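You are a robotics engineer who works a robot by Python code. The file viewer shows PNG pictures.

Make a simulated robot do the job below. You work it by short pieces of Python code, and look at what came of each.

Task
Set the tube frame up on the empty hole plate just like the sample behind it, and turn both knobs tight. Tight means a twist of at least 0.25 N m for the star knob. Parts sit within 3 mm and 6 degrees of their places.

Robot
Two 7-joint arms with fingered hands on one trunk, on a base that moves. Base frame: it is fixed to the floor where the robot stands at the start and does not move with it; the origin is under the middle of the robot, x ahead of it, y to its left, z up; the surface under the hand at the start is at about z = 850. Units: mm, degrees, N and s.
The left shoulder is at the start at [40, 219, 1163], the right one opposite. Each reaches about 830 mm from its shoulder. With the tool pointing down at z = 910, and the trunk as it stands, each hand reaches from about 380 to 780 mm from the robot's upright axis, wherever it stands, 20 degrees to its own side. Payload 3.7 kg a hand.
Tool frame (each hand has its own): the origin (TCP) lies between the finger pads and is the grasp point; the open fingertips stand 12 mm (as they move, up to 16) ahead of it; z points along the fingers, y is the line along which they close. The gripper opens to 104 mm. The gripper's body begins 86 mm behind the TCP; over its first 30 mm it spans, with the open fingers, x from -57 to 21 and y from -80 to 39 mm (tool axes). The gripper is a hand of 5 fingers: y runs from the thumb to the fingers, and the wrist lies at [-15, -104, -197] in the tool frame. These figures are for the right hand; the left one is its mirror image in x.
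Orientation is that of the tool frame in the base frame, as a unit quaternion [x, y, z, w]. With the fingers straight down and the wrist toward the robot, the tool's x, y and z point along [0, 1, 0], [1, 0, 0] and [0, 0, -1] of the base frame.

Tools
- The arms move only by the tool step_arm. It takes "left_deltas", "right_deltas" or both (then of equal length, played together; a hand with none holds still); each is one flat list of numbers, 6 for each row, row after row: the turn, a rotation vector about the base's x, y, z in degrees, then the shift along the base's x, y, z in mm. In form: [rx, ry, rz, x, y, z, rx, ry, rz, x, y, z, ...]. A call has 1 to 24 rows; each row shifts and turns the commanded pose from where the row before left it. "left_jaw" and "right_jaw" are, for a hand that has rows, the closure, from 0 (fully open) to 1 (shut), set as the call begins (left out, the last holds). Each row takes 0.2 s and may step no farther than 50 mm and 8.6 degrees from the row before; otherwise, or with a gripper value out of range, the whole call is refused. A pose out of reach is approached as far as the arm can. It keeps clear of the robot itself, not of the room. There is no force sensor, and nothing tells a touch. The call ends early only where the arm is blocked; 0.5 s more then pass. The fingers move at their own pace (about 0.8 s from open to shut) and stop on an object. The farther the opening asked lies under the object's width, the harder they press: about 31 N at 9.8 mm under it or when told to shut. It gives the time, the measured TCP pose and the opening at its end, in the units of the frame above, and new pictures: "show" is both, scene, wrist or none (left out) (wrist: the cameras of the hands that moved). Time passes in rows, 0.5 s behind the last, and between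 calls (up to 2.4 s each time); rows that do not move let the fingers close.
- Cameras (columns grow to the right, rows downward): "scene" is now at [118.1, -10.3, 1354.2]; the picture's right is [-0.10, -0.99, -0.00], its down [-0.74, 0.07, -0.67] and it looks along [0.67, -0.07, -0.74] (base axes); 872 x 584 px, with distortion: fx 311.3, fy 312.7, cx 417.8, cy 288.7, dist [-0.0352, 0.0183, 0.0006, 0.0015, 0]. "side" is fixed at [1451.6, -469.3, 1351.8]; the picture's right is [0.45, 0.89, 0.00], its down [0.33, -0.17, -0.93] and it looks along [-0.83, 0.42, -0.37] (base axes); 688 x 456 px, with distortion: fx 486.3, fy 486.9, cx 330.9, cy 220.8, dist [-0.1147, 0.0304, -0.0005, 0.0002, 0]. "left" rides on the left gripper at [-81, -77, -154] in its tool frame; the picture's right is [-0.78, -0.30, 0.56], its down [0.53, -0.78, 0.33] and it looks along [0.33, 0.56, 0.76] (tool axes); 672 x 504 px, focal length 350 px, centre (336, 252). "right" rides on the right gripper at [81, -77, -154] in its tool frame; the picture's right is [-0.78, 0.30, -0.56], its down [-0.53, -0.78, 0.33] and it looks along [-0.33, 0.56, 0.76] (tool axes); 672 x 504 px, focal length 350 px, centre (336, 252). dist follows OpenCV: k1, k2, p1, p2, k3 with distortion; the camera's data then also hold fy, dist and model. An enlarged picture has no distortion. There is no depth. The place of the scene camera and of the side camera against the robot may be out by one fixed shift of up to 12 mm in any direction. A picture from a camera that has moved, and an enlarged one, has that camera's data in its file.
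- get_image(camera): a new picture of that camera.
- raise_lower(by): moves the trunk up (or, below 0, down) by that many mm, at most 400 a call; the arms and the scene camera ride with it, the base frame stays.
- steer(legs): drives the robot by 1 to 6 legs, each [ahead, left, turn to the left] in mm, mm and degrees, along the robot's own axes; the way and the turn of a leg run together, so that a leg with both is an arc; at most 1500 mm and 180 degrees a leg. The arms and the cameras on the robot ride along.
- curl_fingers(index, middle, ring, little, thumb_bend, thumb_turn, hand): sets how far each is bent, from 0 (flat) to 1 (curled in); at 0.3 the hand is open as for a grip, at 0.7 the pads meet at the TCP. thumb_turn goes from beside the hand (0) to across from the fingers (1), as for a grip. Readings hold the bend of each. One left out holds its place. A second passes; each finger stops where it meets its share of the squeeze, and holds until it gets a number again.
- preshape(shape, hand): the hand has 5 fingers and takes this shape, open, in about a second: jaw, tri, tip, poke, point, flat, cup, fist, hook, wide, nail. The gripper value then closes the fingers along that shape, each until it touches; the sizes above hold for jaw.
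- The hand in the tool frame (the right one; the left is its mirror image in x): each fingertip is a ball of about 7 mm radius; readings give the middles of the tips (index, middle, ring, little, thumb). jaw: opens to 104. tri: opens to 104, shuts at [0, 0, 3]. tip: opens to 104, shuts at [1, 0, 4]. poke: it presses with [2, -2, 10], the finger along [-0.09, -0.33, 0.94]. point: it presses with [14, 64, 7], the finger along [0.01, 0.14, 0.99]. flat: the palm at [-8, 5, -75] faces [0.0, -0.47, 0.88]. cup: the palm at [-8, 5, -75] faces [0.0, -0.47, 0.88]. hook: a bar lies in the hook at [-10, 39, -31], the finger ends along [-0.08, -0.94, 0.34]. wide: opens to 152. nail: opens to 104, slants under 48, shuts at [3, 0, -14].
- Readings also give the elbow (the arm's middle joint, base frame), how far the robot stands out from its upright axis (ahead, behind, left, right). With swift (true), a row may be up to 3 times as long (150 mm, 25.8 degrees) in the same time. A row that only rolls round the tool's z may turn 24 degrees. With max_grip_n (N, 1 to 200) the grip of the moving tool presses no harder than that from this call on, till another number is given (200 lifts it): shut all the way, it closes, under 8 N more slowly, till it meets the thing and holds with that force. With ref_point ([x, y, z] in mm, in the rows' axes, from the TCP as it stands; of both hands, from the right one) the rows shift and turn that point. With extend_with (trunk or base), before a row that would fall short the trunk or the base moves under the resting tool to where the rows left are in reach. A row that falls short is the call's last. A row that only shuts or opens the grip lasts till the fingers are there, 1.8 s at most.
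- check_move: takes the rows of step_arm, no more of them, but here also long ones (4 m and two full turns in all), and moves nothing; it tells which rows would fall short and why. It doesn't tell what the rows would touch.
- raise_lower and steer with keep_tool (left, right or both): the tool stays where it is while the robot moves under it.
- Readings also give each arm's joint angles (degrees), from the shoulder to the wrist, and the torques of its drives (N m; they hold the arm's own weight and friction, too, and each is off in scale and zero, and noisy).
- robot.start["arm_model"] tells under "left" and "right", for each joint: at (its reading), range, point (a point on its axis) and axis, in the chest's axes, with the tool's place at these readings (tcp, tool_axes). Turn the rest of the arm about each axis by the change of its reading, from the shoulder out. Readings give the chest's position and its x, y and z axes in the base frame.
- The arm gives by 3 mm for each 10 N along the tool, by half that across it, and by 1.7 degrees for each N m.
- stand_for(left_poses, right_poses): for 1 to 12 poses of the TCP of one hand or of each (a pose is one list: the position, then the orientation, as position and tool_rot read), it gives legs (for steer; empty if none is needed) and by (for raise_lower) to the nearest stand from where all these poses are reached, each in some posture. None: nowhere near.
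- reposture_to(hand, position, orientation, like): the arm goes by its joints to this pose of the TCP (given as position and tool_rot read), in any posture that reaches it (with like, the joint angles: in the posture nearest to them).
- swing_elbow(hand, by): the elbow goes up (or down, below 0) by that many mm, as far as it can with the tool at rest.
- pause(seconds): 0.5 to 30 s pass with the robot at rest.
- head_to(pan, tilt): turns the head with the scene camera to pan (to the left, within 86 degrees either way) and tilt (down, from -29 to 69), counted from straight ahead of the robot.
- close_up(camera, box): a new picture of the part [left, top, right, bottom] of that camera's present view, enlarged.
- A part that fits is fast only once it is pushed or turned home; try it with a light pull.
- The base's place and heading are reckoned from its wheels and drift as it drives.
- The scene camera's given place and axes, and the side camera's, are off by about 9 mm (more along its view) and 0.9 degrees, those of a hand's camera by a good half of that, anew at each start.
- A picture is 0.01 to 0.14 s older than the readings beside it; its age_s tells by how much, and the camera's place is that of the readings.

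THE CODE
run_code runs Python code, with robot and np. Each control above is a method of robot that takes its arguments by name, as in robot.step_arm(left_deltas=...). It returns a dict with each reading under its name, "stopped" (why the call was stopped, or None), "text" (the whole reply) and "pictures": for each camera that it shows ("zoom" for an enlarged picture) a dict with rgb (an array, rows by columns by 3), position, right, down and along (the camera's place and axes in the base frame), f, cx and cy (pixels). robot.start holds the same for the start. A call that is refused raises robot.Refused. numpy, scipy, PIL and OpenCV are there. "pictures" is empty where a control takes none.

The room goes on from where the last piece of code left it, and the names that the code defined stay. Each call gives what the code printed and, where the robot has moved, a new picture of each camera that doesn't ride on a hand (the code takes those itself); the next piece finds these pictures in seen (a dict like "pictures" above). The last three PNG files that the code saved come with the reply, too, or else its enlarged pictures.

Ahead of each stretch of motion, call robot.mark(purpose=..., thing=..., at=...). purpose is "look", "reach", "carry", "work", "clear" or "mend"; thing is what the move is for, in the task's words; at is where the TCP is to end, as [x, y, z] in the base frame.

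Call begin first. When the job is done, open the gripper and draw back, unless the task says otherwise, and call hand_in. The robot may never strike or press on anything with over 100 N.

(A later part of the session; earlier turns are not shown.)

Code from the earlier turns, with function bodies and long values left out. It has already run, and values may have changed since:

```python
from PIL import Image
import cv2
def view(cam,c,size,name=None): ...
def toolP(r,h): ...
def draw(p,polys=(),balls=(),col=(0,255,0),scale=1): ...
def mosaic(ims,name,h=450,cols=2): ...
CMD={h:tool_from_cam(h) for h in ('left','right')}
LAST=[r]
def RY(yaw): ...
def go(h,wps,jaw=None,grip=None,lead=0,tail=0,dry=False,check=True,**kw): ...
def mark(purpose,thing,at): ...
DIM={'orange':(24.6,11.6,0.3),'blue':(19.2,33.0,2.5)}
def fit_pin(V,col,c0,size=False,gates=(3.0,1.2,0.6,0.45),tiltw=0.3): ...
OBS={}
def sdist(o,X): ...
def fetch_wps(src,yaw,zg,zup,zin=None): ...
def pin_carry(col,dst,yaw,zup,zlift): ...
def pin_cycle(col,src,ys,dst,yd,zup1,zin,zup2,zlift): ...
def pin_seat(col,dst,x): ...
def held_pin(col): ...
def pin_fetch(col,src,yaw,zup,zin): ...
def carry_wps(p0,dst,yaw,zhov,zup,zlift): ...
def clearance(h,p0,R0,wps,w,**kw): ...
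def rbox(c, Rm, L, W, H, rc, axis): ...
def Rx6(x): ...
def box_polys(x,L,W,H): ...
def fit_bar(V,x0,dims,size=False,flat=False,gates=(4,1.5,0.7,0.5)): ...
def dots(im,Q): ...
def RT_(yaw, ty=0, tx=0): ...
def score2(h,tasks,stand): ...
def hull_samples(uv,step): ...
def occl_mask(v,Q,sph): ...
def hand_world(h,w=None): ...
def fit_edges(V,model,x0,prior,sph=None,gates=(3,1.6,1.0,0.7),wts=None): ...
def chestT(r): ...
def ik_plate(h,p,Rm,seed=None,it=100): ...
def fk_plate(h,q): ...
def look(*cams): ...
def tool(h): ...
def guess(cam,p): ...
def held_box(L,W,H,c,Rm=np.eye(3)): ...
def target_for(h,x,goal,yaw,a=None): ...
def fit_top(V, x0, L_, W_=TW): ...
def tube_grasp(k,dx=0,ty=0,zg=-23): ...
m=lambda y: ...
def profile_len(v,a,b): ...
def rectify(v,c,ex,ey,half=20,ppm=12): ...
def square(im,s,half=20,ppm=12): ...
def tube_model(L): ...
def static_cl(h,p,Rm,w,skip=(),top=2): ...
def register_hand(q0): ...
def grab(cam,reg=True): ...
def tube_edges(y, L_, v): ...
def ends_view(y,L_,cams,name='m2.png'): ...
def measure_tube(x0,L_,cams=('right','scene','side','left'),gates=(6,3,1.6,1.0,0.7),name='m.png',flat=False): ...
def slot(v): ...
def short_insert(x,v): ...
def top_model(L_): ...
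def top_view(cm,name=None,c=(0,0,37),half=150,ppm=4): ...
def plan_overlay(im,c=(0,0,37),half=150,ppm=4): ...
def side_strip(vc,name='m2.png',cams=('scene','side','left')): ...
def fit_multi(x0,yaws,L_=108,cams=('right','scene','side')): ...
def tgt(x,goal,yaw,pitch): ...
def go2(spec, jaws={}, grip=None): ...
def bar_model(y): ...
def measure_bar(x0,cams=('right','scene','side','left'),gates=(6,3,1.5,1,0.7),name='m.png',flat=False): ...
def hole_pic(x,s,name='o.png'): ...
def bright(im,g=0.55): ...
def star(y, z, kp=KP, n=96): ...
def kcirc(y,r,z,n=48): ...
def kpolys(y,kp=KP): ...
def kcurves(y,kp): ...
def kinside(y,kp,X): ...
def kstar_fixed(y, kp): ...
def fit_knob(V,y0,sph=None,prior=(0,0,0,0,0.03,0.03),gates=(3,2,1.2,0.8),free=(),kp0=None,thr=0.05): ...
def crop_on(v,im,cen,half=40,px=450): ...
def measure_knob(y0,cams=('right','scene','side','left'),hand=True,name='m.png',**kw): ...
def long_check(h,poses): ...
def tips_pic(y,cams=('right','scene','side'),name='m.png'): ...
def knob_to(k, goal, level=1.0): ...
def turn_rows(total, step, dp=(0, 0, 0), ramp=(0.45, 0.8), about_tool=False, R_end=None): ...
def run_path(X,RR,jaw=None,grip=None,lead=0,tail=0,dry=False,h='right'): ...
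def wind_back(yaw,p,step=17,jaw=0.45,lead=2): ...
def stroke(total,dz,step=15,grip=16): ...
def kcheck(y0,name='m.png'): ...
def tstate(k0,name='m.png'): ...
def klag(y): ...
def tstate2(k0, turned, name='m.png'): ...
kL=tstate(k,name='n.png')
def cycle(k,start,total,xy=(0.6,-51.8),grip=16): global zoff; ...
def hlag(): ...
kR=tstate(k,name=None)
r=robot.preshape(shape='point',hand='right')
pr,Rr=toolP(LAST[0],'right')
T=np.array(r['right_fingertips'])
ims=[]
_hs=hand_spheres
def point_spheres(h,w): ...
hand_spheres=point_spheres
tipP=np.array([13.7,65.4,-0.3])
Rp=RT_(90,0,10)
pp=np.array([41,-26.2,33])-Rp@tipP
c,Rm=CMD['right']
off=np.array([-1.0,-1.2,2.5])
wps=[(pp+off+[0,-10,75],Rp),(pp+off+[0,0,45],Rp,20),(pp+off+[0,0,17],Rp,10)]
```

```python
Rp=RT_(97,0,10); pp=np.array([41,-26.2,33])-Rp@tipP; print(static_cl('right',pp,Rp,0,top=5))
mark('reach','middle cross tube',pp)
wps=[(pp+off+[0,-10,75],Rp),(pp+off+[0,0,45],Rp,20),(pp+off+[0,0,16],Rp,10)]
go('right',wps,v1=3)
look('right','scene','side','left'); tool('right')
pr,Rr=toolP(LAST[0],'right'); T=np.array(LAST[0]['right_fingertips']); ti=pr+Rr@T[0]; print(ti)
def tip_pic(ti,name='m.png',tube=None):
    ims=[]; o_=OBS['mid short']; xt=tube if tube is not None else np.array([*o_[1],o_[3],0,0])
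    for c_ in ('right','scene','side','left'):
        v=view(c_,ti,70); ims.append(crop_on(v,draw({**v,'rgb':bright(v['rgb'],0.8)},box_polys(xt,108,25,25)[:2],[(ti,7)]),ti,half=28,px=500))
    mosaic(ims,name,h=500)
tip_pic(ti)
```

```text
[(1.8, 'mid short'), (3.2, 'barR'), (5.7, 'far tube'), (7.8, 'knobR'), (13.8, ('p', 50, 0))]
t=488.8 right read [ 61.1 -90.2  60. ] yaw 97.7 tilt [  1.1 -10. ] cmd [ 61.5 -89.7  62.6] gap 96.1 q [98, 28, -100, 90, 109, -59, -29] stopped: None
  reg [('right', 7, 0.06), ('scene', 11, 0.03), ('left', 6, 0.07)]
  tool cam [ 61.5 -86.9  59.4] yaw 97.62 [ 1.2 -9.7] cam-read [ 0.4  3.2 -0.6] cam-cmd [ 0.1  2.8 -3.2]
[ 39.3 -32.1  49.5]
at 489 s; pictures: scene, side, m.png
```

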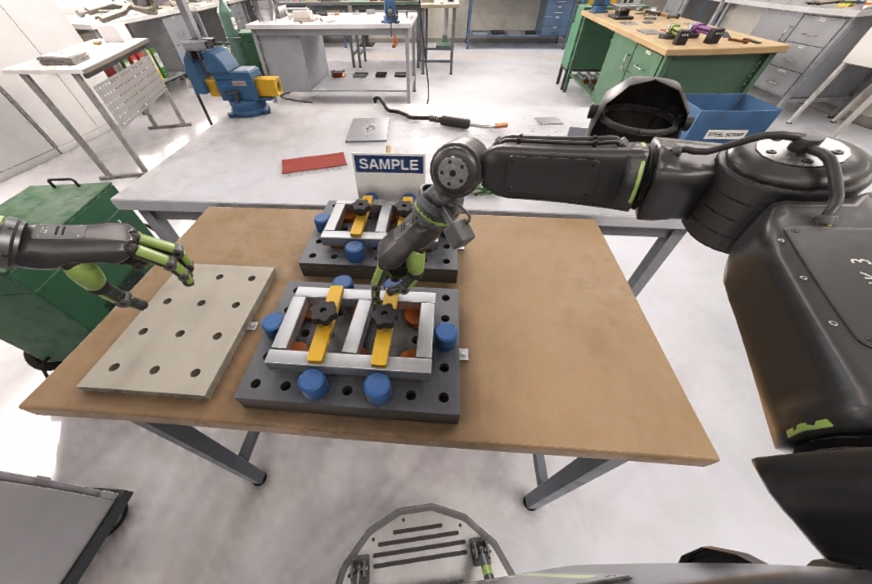

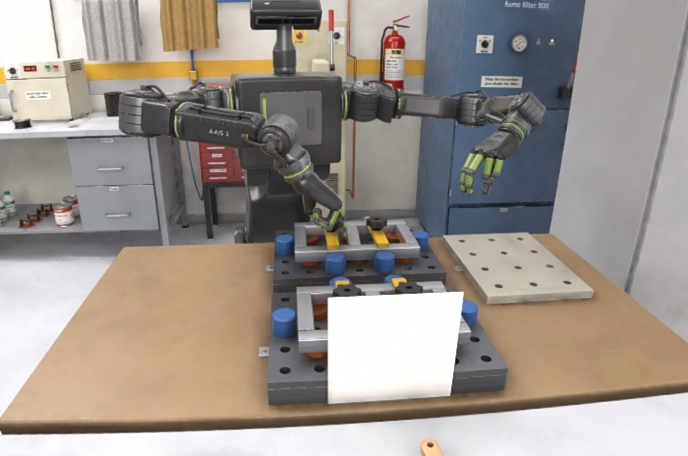

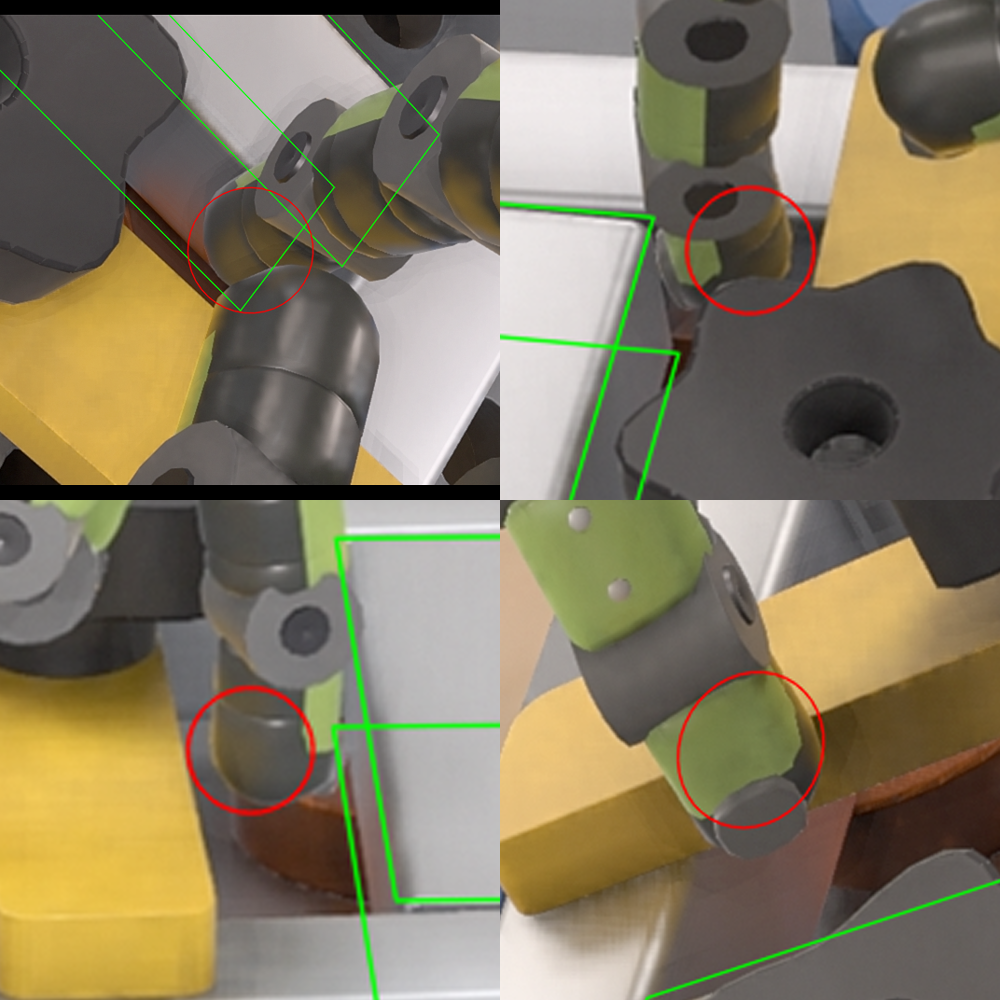

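```python
c,Rm=CMD['right']; pa=c+[1.0,2.4,-17.3]; pb=pa+[0,5.0,0]
mark('work','middle cross tube',pb)
go('right',[(c+[1.0,2.4,-6],None,5),(pa,None,5),(pb,None,2)],v0=3,v1=1.5,vmax=5,rad=1.0,acc=3)
look('right','scene','side','left'); tool('right')
pr,Rr=toolP(LAST[0],'right'); T=np.array(LAST[0]['right_fingertips']); ti=pr+Rr@T[0]; print(ti,T[0])
xm=measure_tube([0.4,-1,24.4,-1.8,0,0],108,gates=(2.5,1.6,1.0,0.7),name=None,flat=True)
tip_pic(ti,tube=xm)
def mid_top(name='n.png'):
    v=view('scene',(0,0,37),160); im=rectify(v,(0,0,37),(0,-1,0),(1,0,0),half=65,ppm=7).copy(); o=65*7
    P=lambda u,v_:(int(round((o-v_*7)*16)),int(round((o-u*7)*16)))
    cv2.rectangle(im,P(-54.2,-12.5),P(54.2,12.5),(0,200,0),1,cv2.LINE_AA,4); Image.fromarray(im).save(name)
mid_top()
```

```text
t=490.5 right read [ 62.7 -82.7  42.8] yaw 97.7 tilt [  1.1 -10. ] cmd [ 62.5 -82.3  45.3] gap 96.1 q [96, 26, -101, 89, 108, -57, -29] stopped: None
  reg [('right', 5, 0.04), ('scene', 9, 0.04), ('left', 6, 0.07)]
  tool cam [ 62.5 -80.1  42.4] yaw 97.59 [ 1.2 -9.9] cam-read [-0.2  2.6 -0.4] cam-cmd [ 0.   2.2 -2.9]
[ 40.9 -24.6  32.3] [13.9 61.4 -0.2]
  tube [-0.11, -0.72, 24.73, -2.43, 0.0, -0.0] [124, 66, 23, 75] 0.22
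at 491 s; pictures: scene, side, m.png, n.png
```

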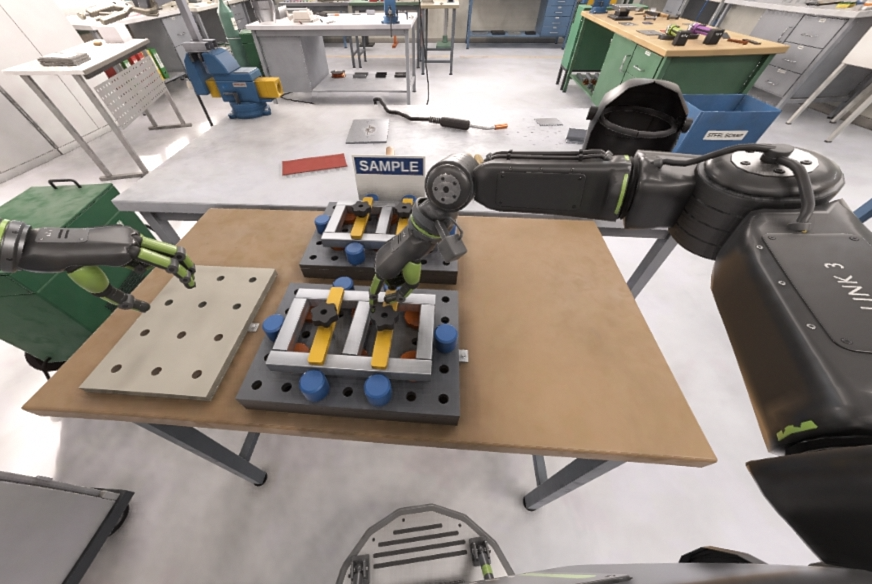

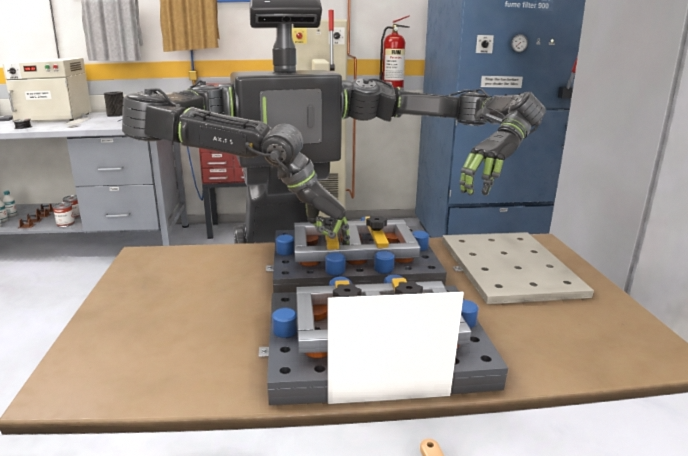

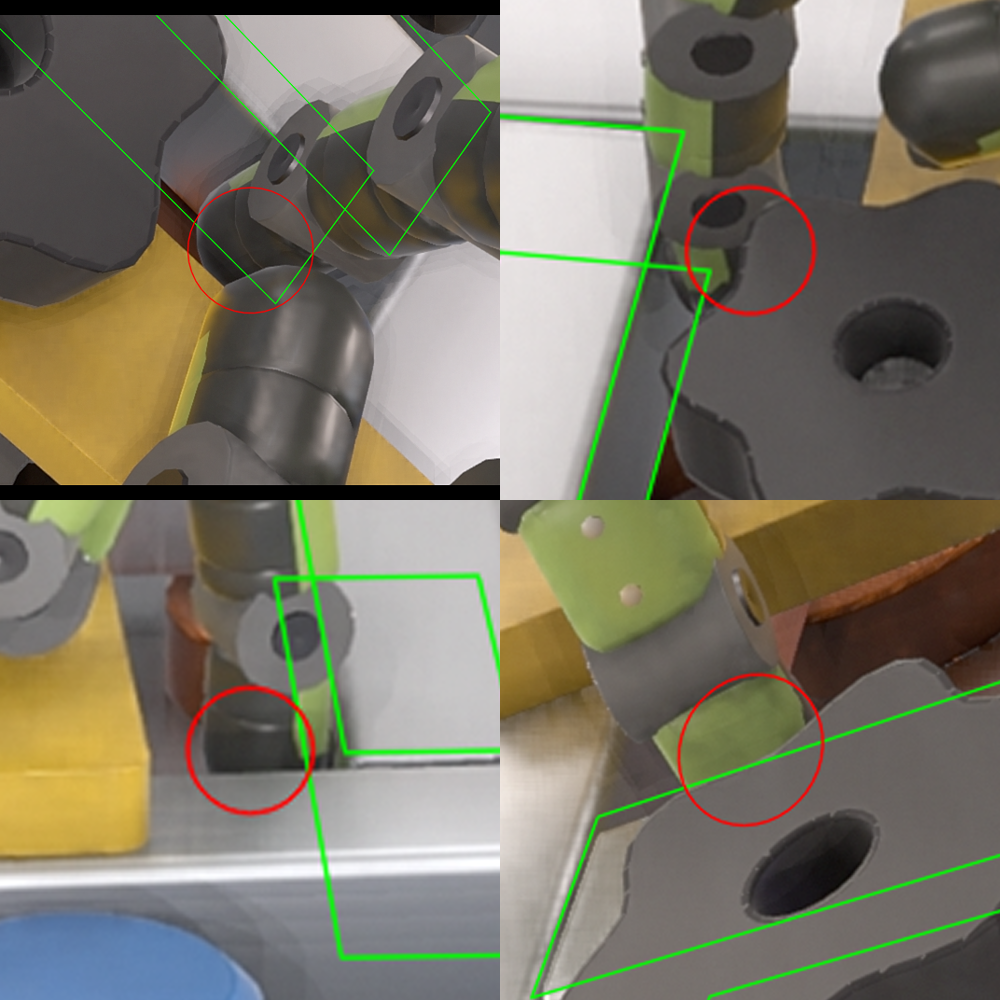

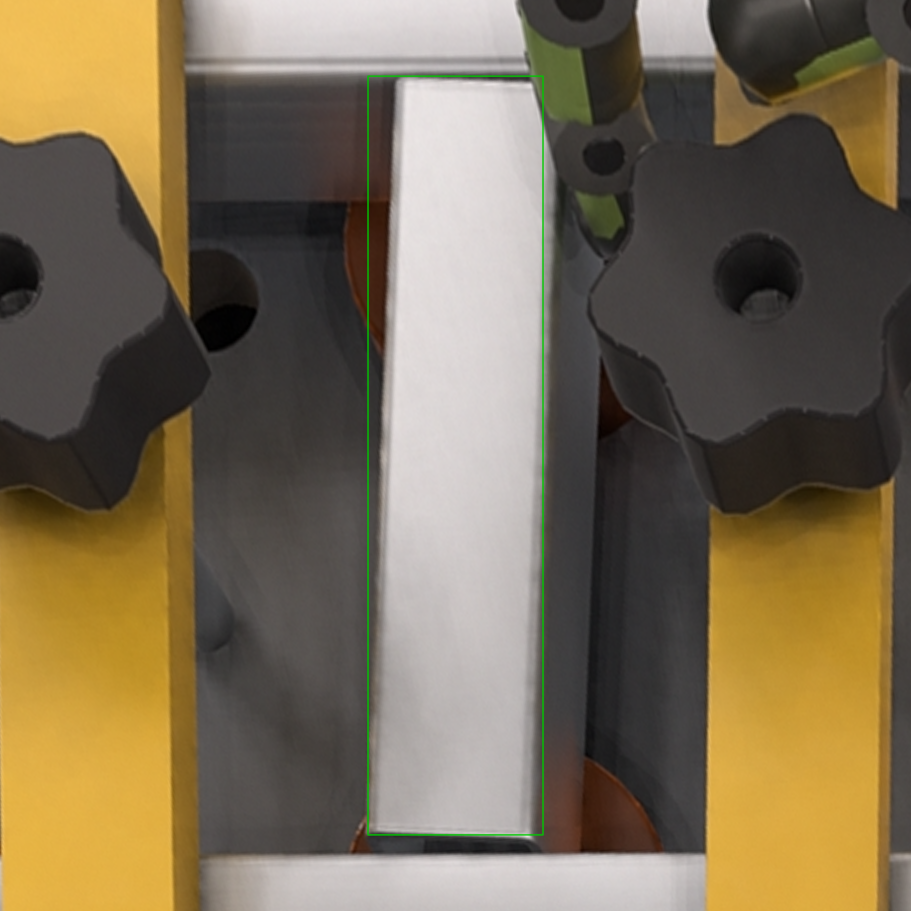

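```python
c,Rm=CMD['right']
go('right',[(c+[0,2.8,0],None,1.5)],v0=1.5,v1=1.2,vmax=5)
look('right','scene','side','left')
xm=measure_tube([0.2,0,24.4,-0.5,0,0],108,gates=(2.5,1.6,1.0,0.7),name=None,flat=True)
mid_top()
```

```text
t=491.3 right read [ 64.  -77.9  42.7] yaw 97.7 tilt [  1.1 -10. ] cmd [ 62.5 -79.5  45.3] gap 96.1 q [95, 26, -101, 89, 108, -57, -29] stopped: None
  reg [('right', 6, 0.18), ('scene', 10, 0.04), ('left', 6, 0.06)]
  tube [0.29, 0.65, 24.32, 0.86, -0.0, -0.0] [120, 100, 21, 78] 0.28
at 491 s; pictures: scene, side, n.png
```

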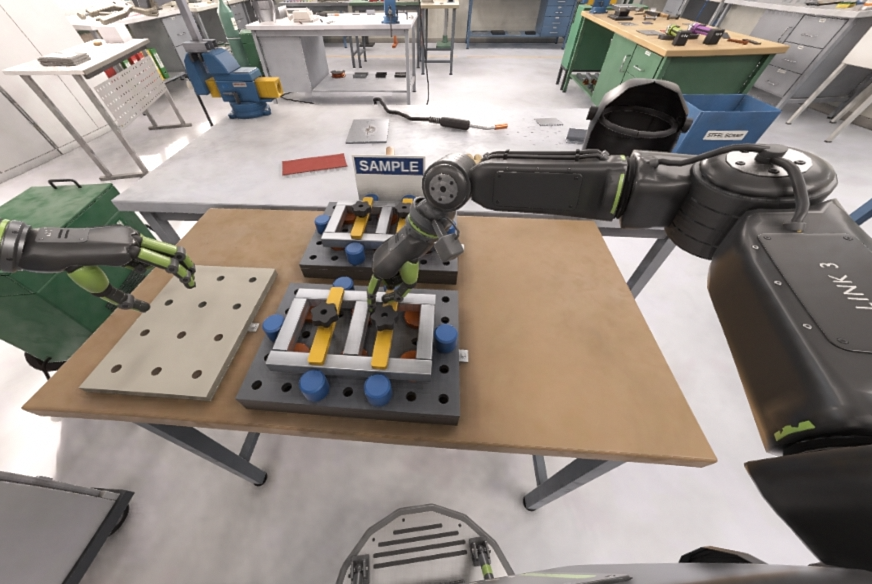

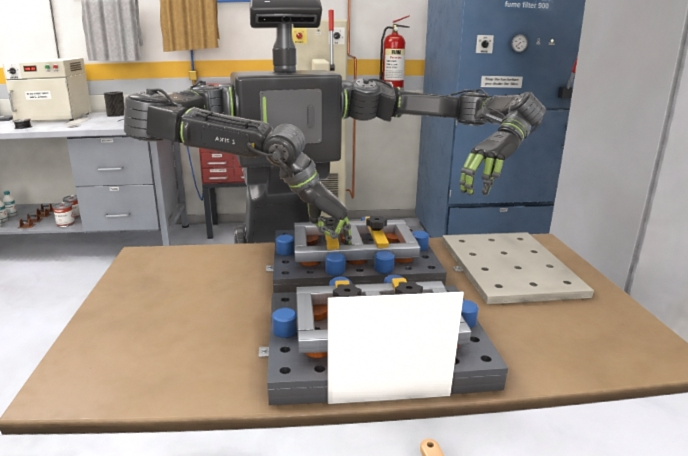

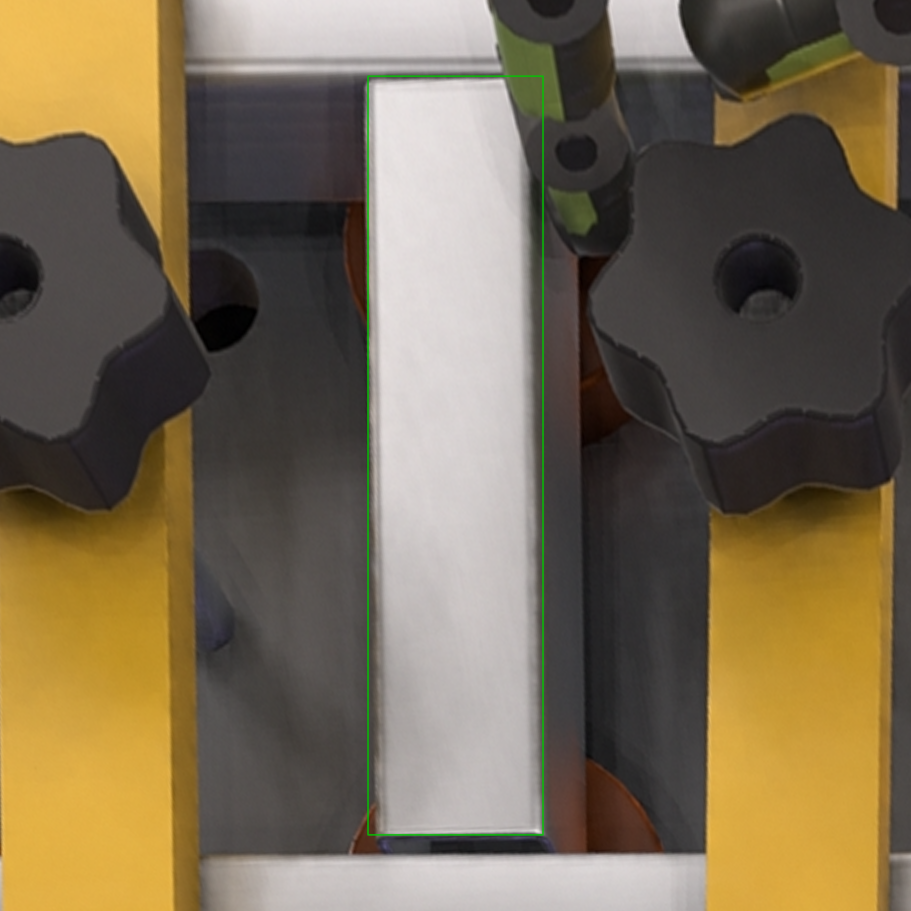

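```python
c,Rm=CMD['right']; pend=np.array([-10,-290,175.])
mark('clear','middle cross tube',pend)
wps=[(c+[0,-4,1],None,3),(c+[0,-4,24],None,10),(c+[0,-6,75],None,25),(pend,RY(75))]
print(clearance('right',c+[0,0.5,-2.7],Rm,[(w[0]+[0,0.5,-2.7],*w[1:]) for w in wps],0,top=4,skip=('mid short',),rad=6))
go('right',wps,v0=3,rad=25)
r=robot.preshape(shape='jaw',hand='right'); LAST[0]=r; hand_spheres=_hs
print(r['right_finger_gap'],r['left_finger_gap'])
look('right','scene','side','left')
for nm,L_,x0 in (('far',259,[67.3,-0.8,24.5,90.3]),('near',259,[-68.3,0.3,24.5,90.2]),('left',108,[0.3,117.8,24.5,0.4]),('mid',108,[0.3,0.4,24.4,0.8]),('right',108,[0.6,-117,24.3,-0.2])):
    print(nm,end=''); measure_tube([*x0,0,0],L_,gates=(2.5,1.6,1.0,0.7),name=None,flat=True)
for s,kk in ((50,kL),(-50,kR)):
    measure_bar([0,s,41.7,0.5,3,0],name=None); measure_knob(kk,hand=False,name=None,gates=(2,1.2,0.8))
v=view('scene',(0,0,37),400)
im=rectify(v,(0,0,37),(0,-1,0),(1,0,0),half=180,ppm=3.5).copy(); o=180*3.5
P=lambda u,v_:(int(round((o-v_*3.5)*16)),int(round((o-u*3.5)*16)))
for (u,v_,hu,hv) in ((67.2,0,12.5,129.7),(-67.2,0,12.5,129.7),(0,0,54.2,12.5),(0,117.2,54.2,12.5),(0,-117.2,54.2,12.5)):
    cv2.rectangle(im,P(u-hu,v_-hv),P(u+hu,v_+hv),(0,200,0),1,cv2.LINE_AA,4)
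Image.fromarray(im[int(o-135*3.5):int(o+135*3.5)]).save('n.png')
v=view('side',(60,0,30),420); Image.fromarray(np.asarray(v['rgb']).astype(np.uint8)).save('o.png')
print(DIM)
V0={c_:None for c_ in ('right','scene','side')}
for cpos in ((100,50),(100,-50),(-100,50),(-100,-50),(0,150),(0,-150)):
    try:
        V=[view(c_,np.array([*cpos,DIM['blue'][1]/2]),120) for c_ in ('right','scene','side')]
        xx,n,e,sel=fit_pin(V,'blue',[*cpos,0]); print('stop',cpos,xx.round(1).tolist(),n,e)
    except Exception as e: print(cpos,'err',e)
```

```text
[(4.5, 'far tube', [63.0, -79.0, 43.0]), (6.5, 'barR', [63.0, -79.0, 43.0]), (8.5, 'knobR', [63.0, -83.0, 48.0]), (12.1, ('p', 50, 0), [63.0, -79.0, 43.0])]
t=494.5 right read [  -7.8 -290.1  172.5] yaw 75.6 tilt [ 0.1 -0.1] cmd [ -10. -290.  175.] gap 96.1 q [112, 76, -94, 124, 114, -65, -16] stopped: None
96.0 59.1
  reg [('right', 7, 0.07), ('scene', 14, 0.05), ('left', 5, 0.06)]
far  tube [67.32, -0.87, 24.44, 90.37, 0.0, -0.0] [71, 148, 149, 85] 0.3
near  tube [-68.24, 0.31, 24.37, 90.25, 0.0, 0.01] [122, 193, 107, 123] 0.27
left  tube [0.48, 117.79, 24.48, 0.59, 0.0, -0.0] [110, 79, 44, 134] 0.17
mid  tube [0.74, 0.81, 24.1, 0.91, 0.0, -0.0] [109, 112, 38, 79] 0.28
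right  tube [0.82, -116.85, 23.76, -0.28, -0.0, -0.0] [147, 88, 41, 86] 0.16
  bar [0.18, 50.44, 41.72, 1.18, 3.87, -0.23] [200, 199, 40, 342] 0.17
  knob [-0.02, 50.11, 70.59, 22.74, -0.11, -0.62] [201, 198, 240, 208] 0.23 bore bottom [0.23, 50.06, 46.6] {}
  bar [0.94, -49.9, 40.87, 0.07, 3.18, -0.38] [217, 171, 37, 328] 0.19
  knob [0.09, -50.0, 70.69, -78.82, -0.14, -0.24] [218, 210, 232, 109] 0.19 bore bottom [0.19, -50.06, 46.69] {}
{'orange': (24.6, 11.6, 0.3), 'blue': (19.246585820543647, 33.0, 2.5)}
stop (100, 50) [99.5, 49.2, -0.0, -2.0, 1.9] [112, 16, 61] 0.22
stop (100, -50) [99.6, -50.2, 0.0, -1.2, 1.8] [114, 22, 69] 0.22
stop (-100, 50) [-98.9, 49.1, 0.2, -0.3, -3.0] [122, 7, 14] 0.2
stop (-100, -50) [-98.0, -50.3, 0.1, -0.1, -4.7] [104, 3, 12] 0.19
stop (0, 150) [-0.6, 150.1, -0.4, 0.5, 1.2] [93, 69, 73] 0.19
stop (0, -150) [0.1, -151.0, 0.1, -1.0, 0.1] [125, 56, 61] 0.23
at 515 s; pictures: scene, side, n.png, o.png
```

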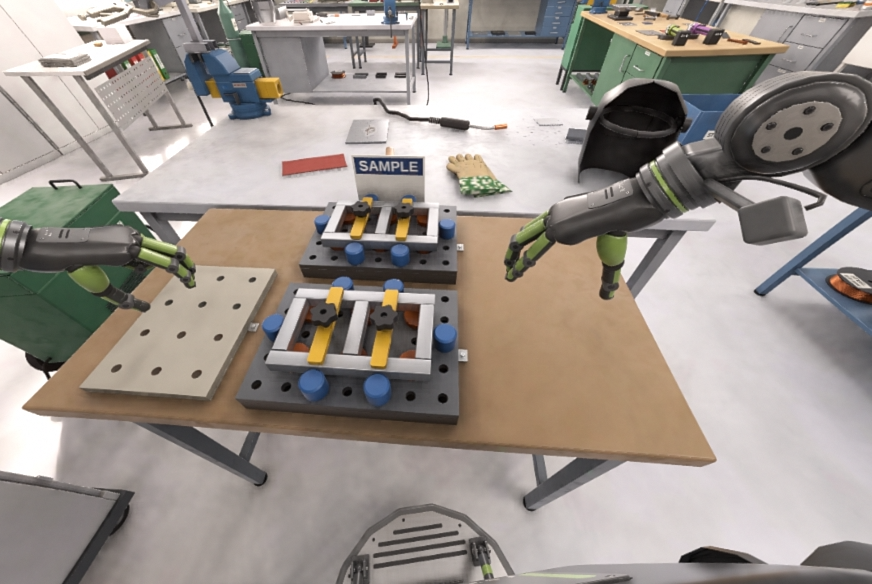

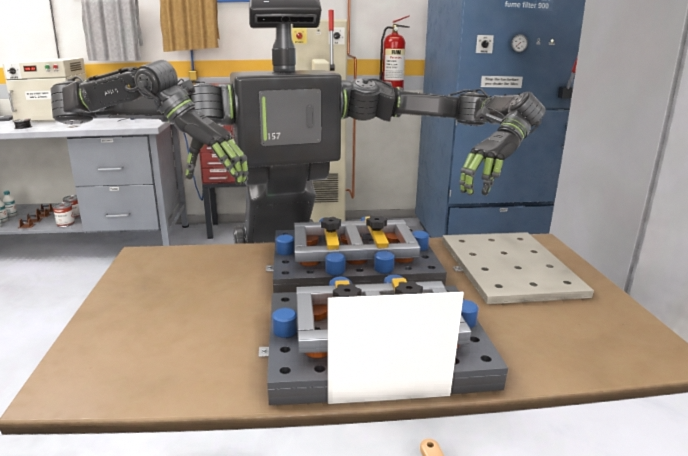

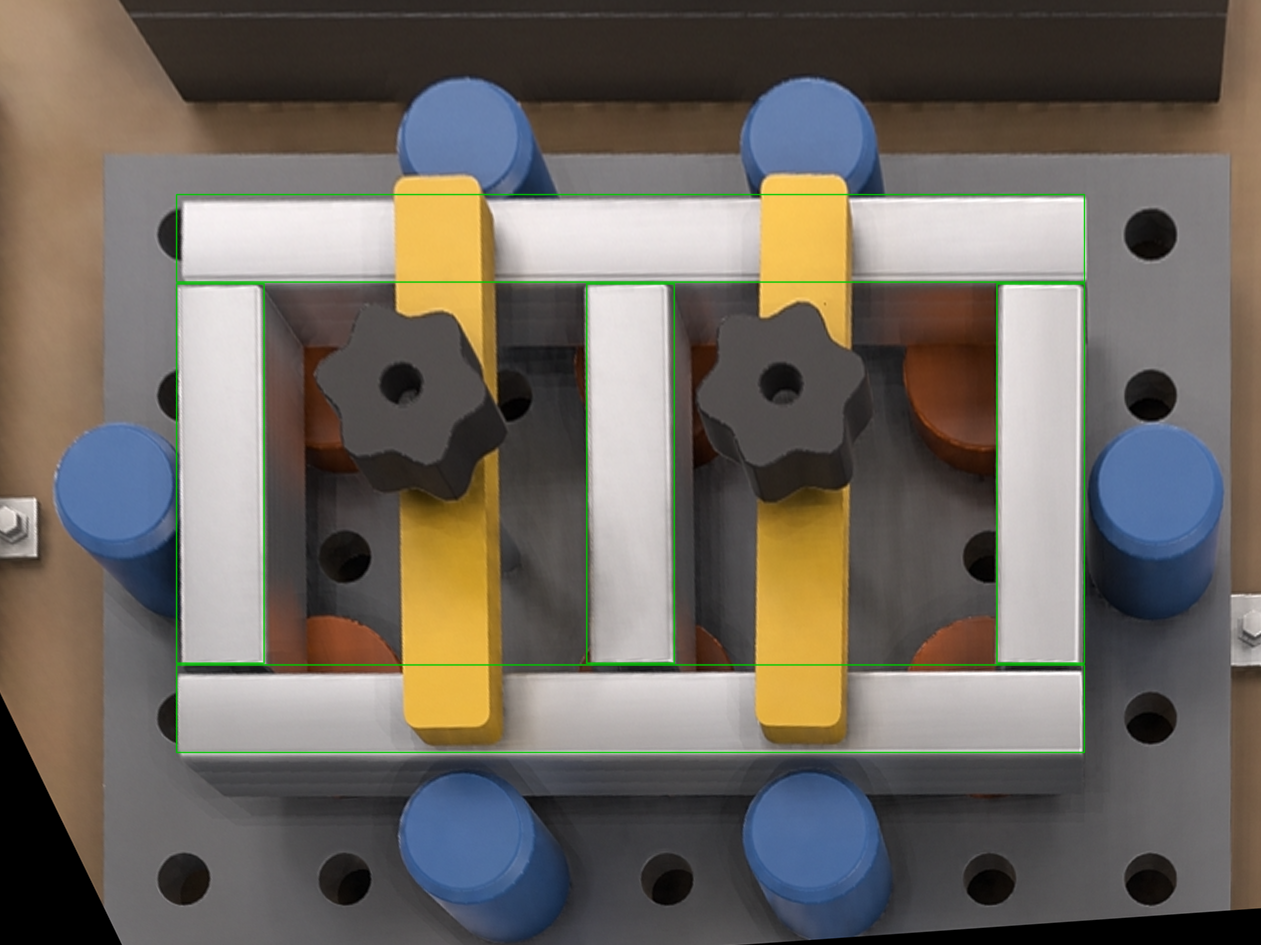

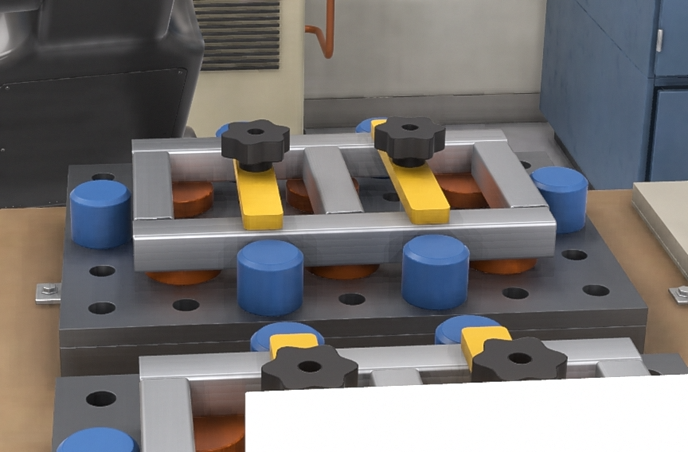

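Request:
hand_in()

```text
Handed in.
```

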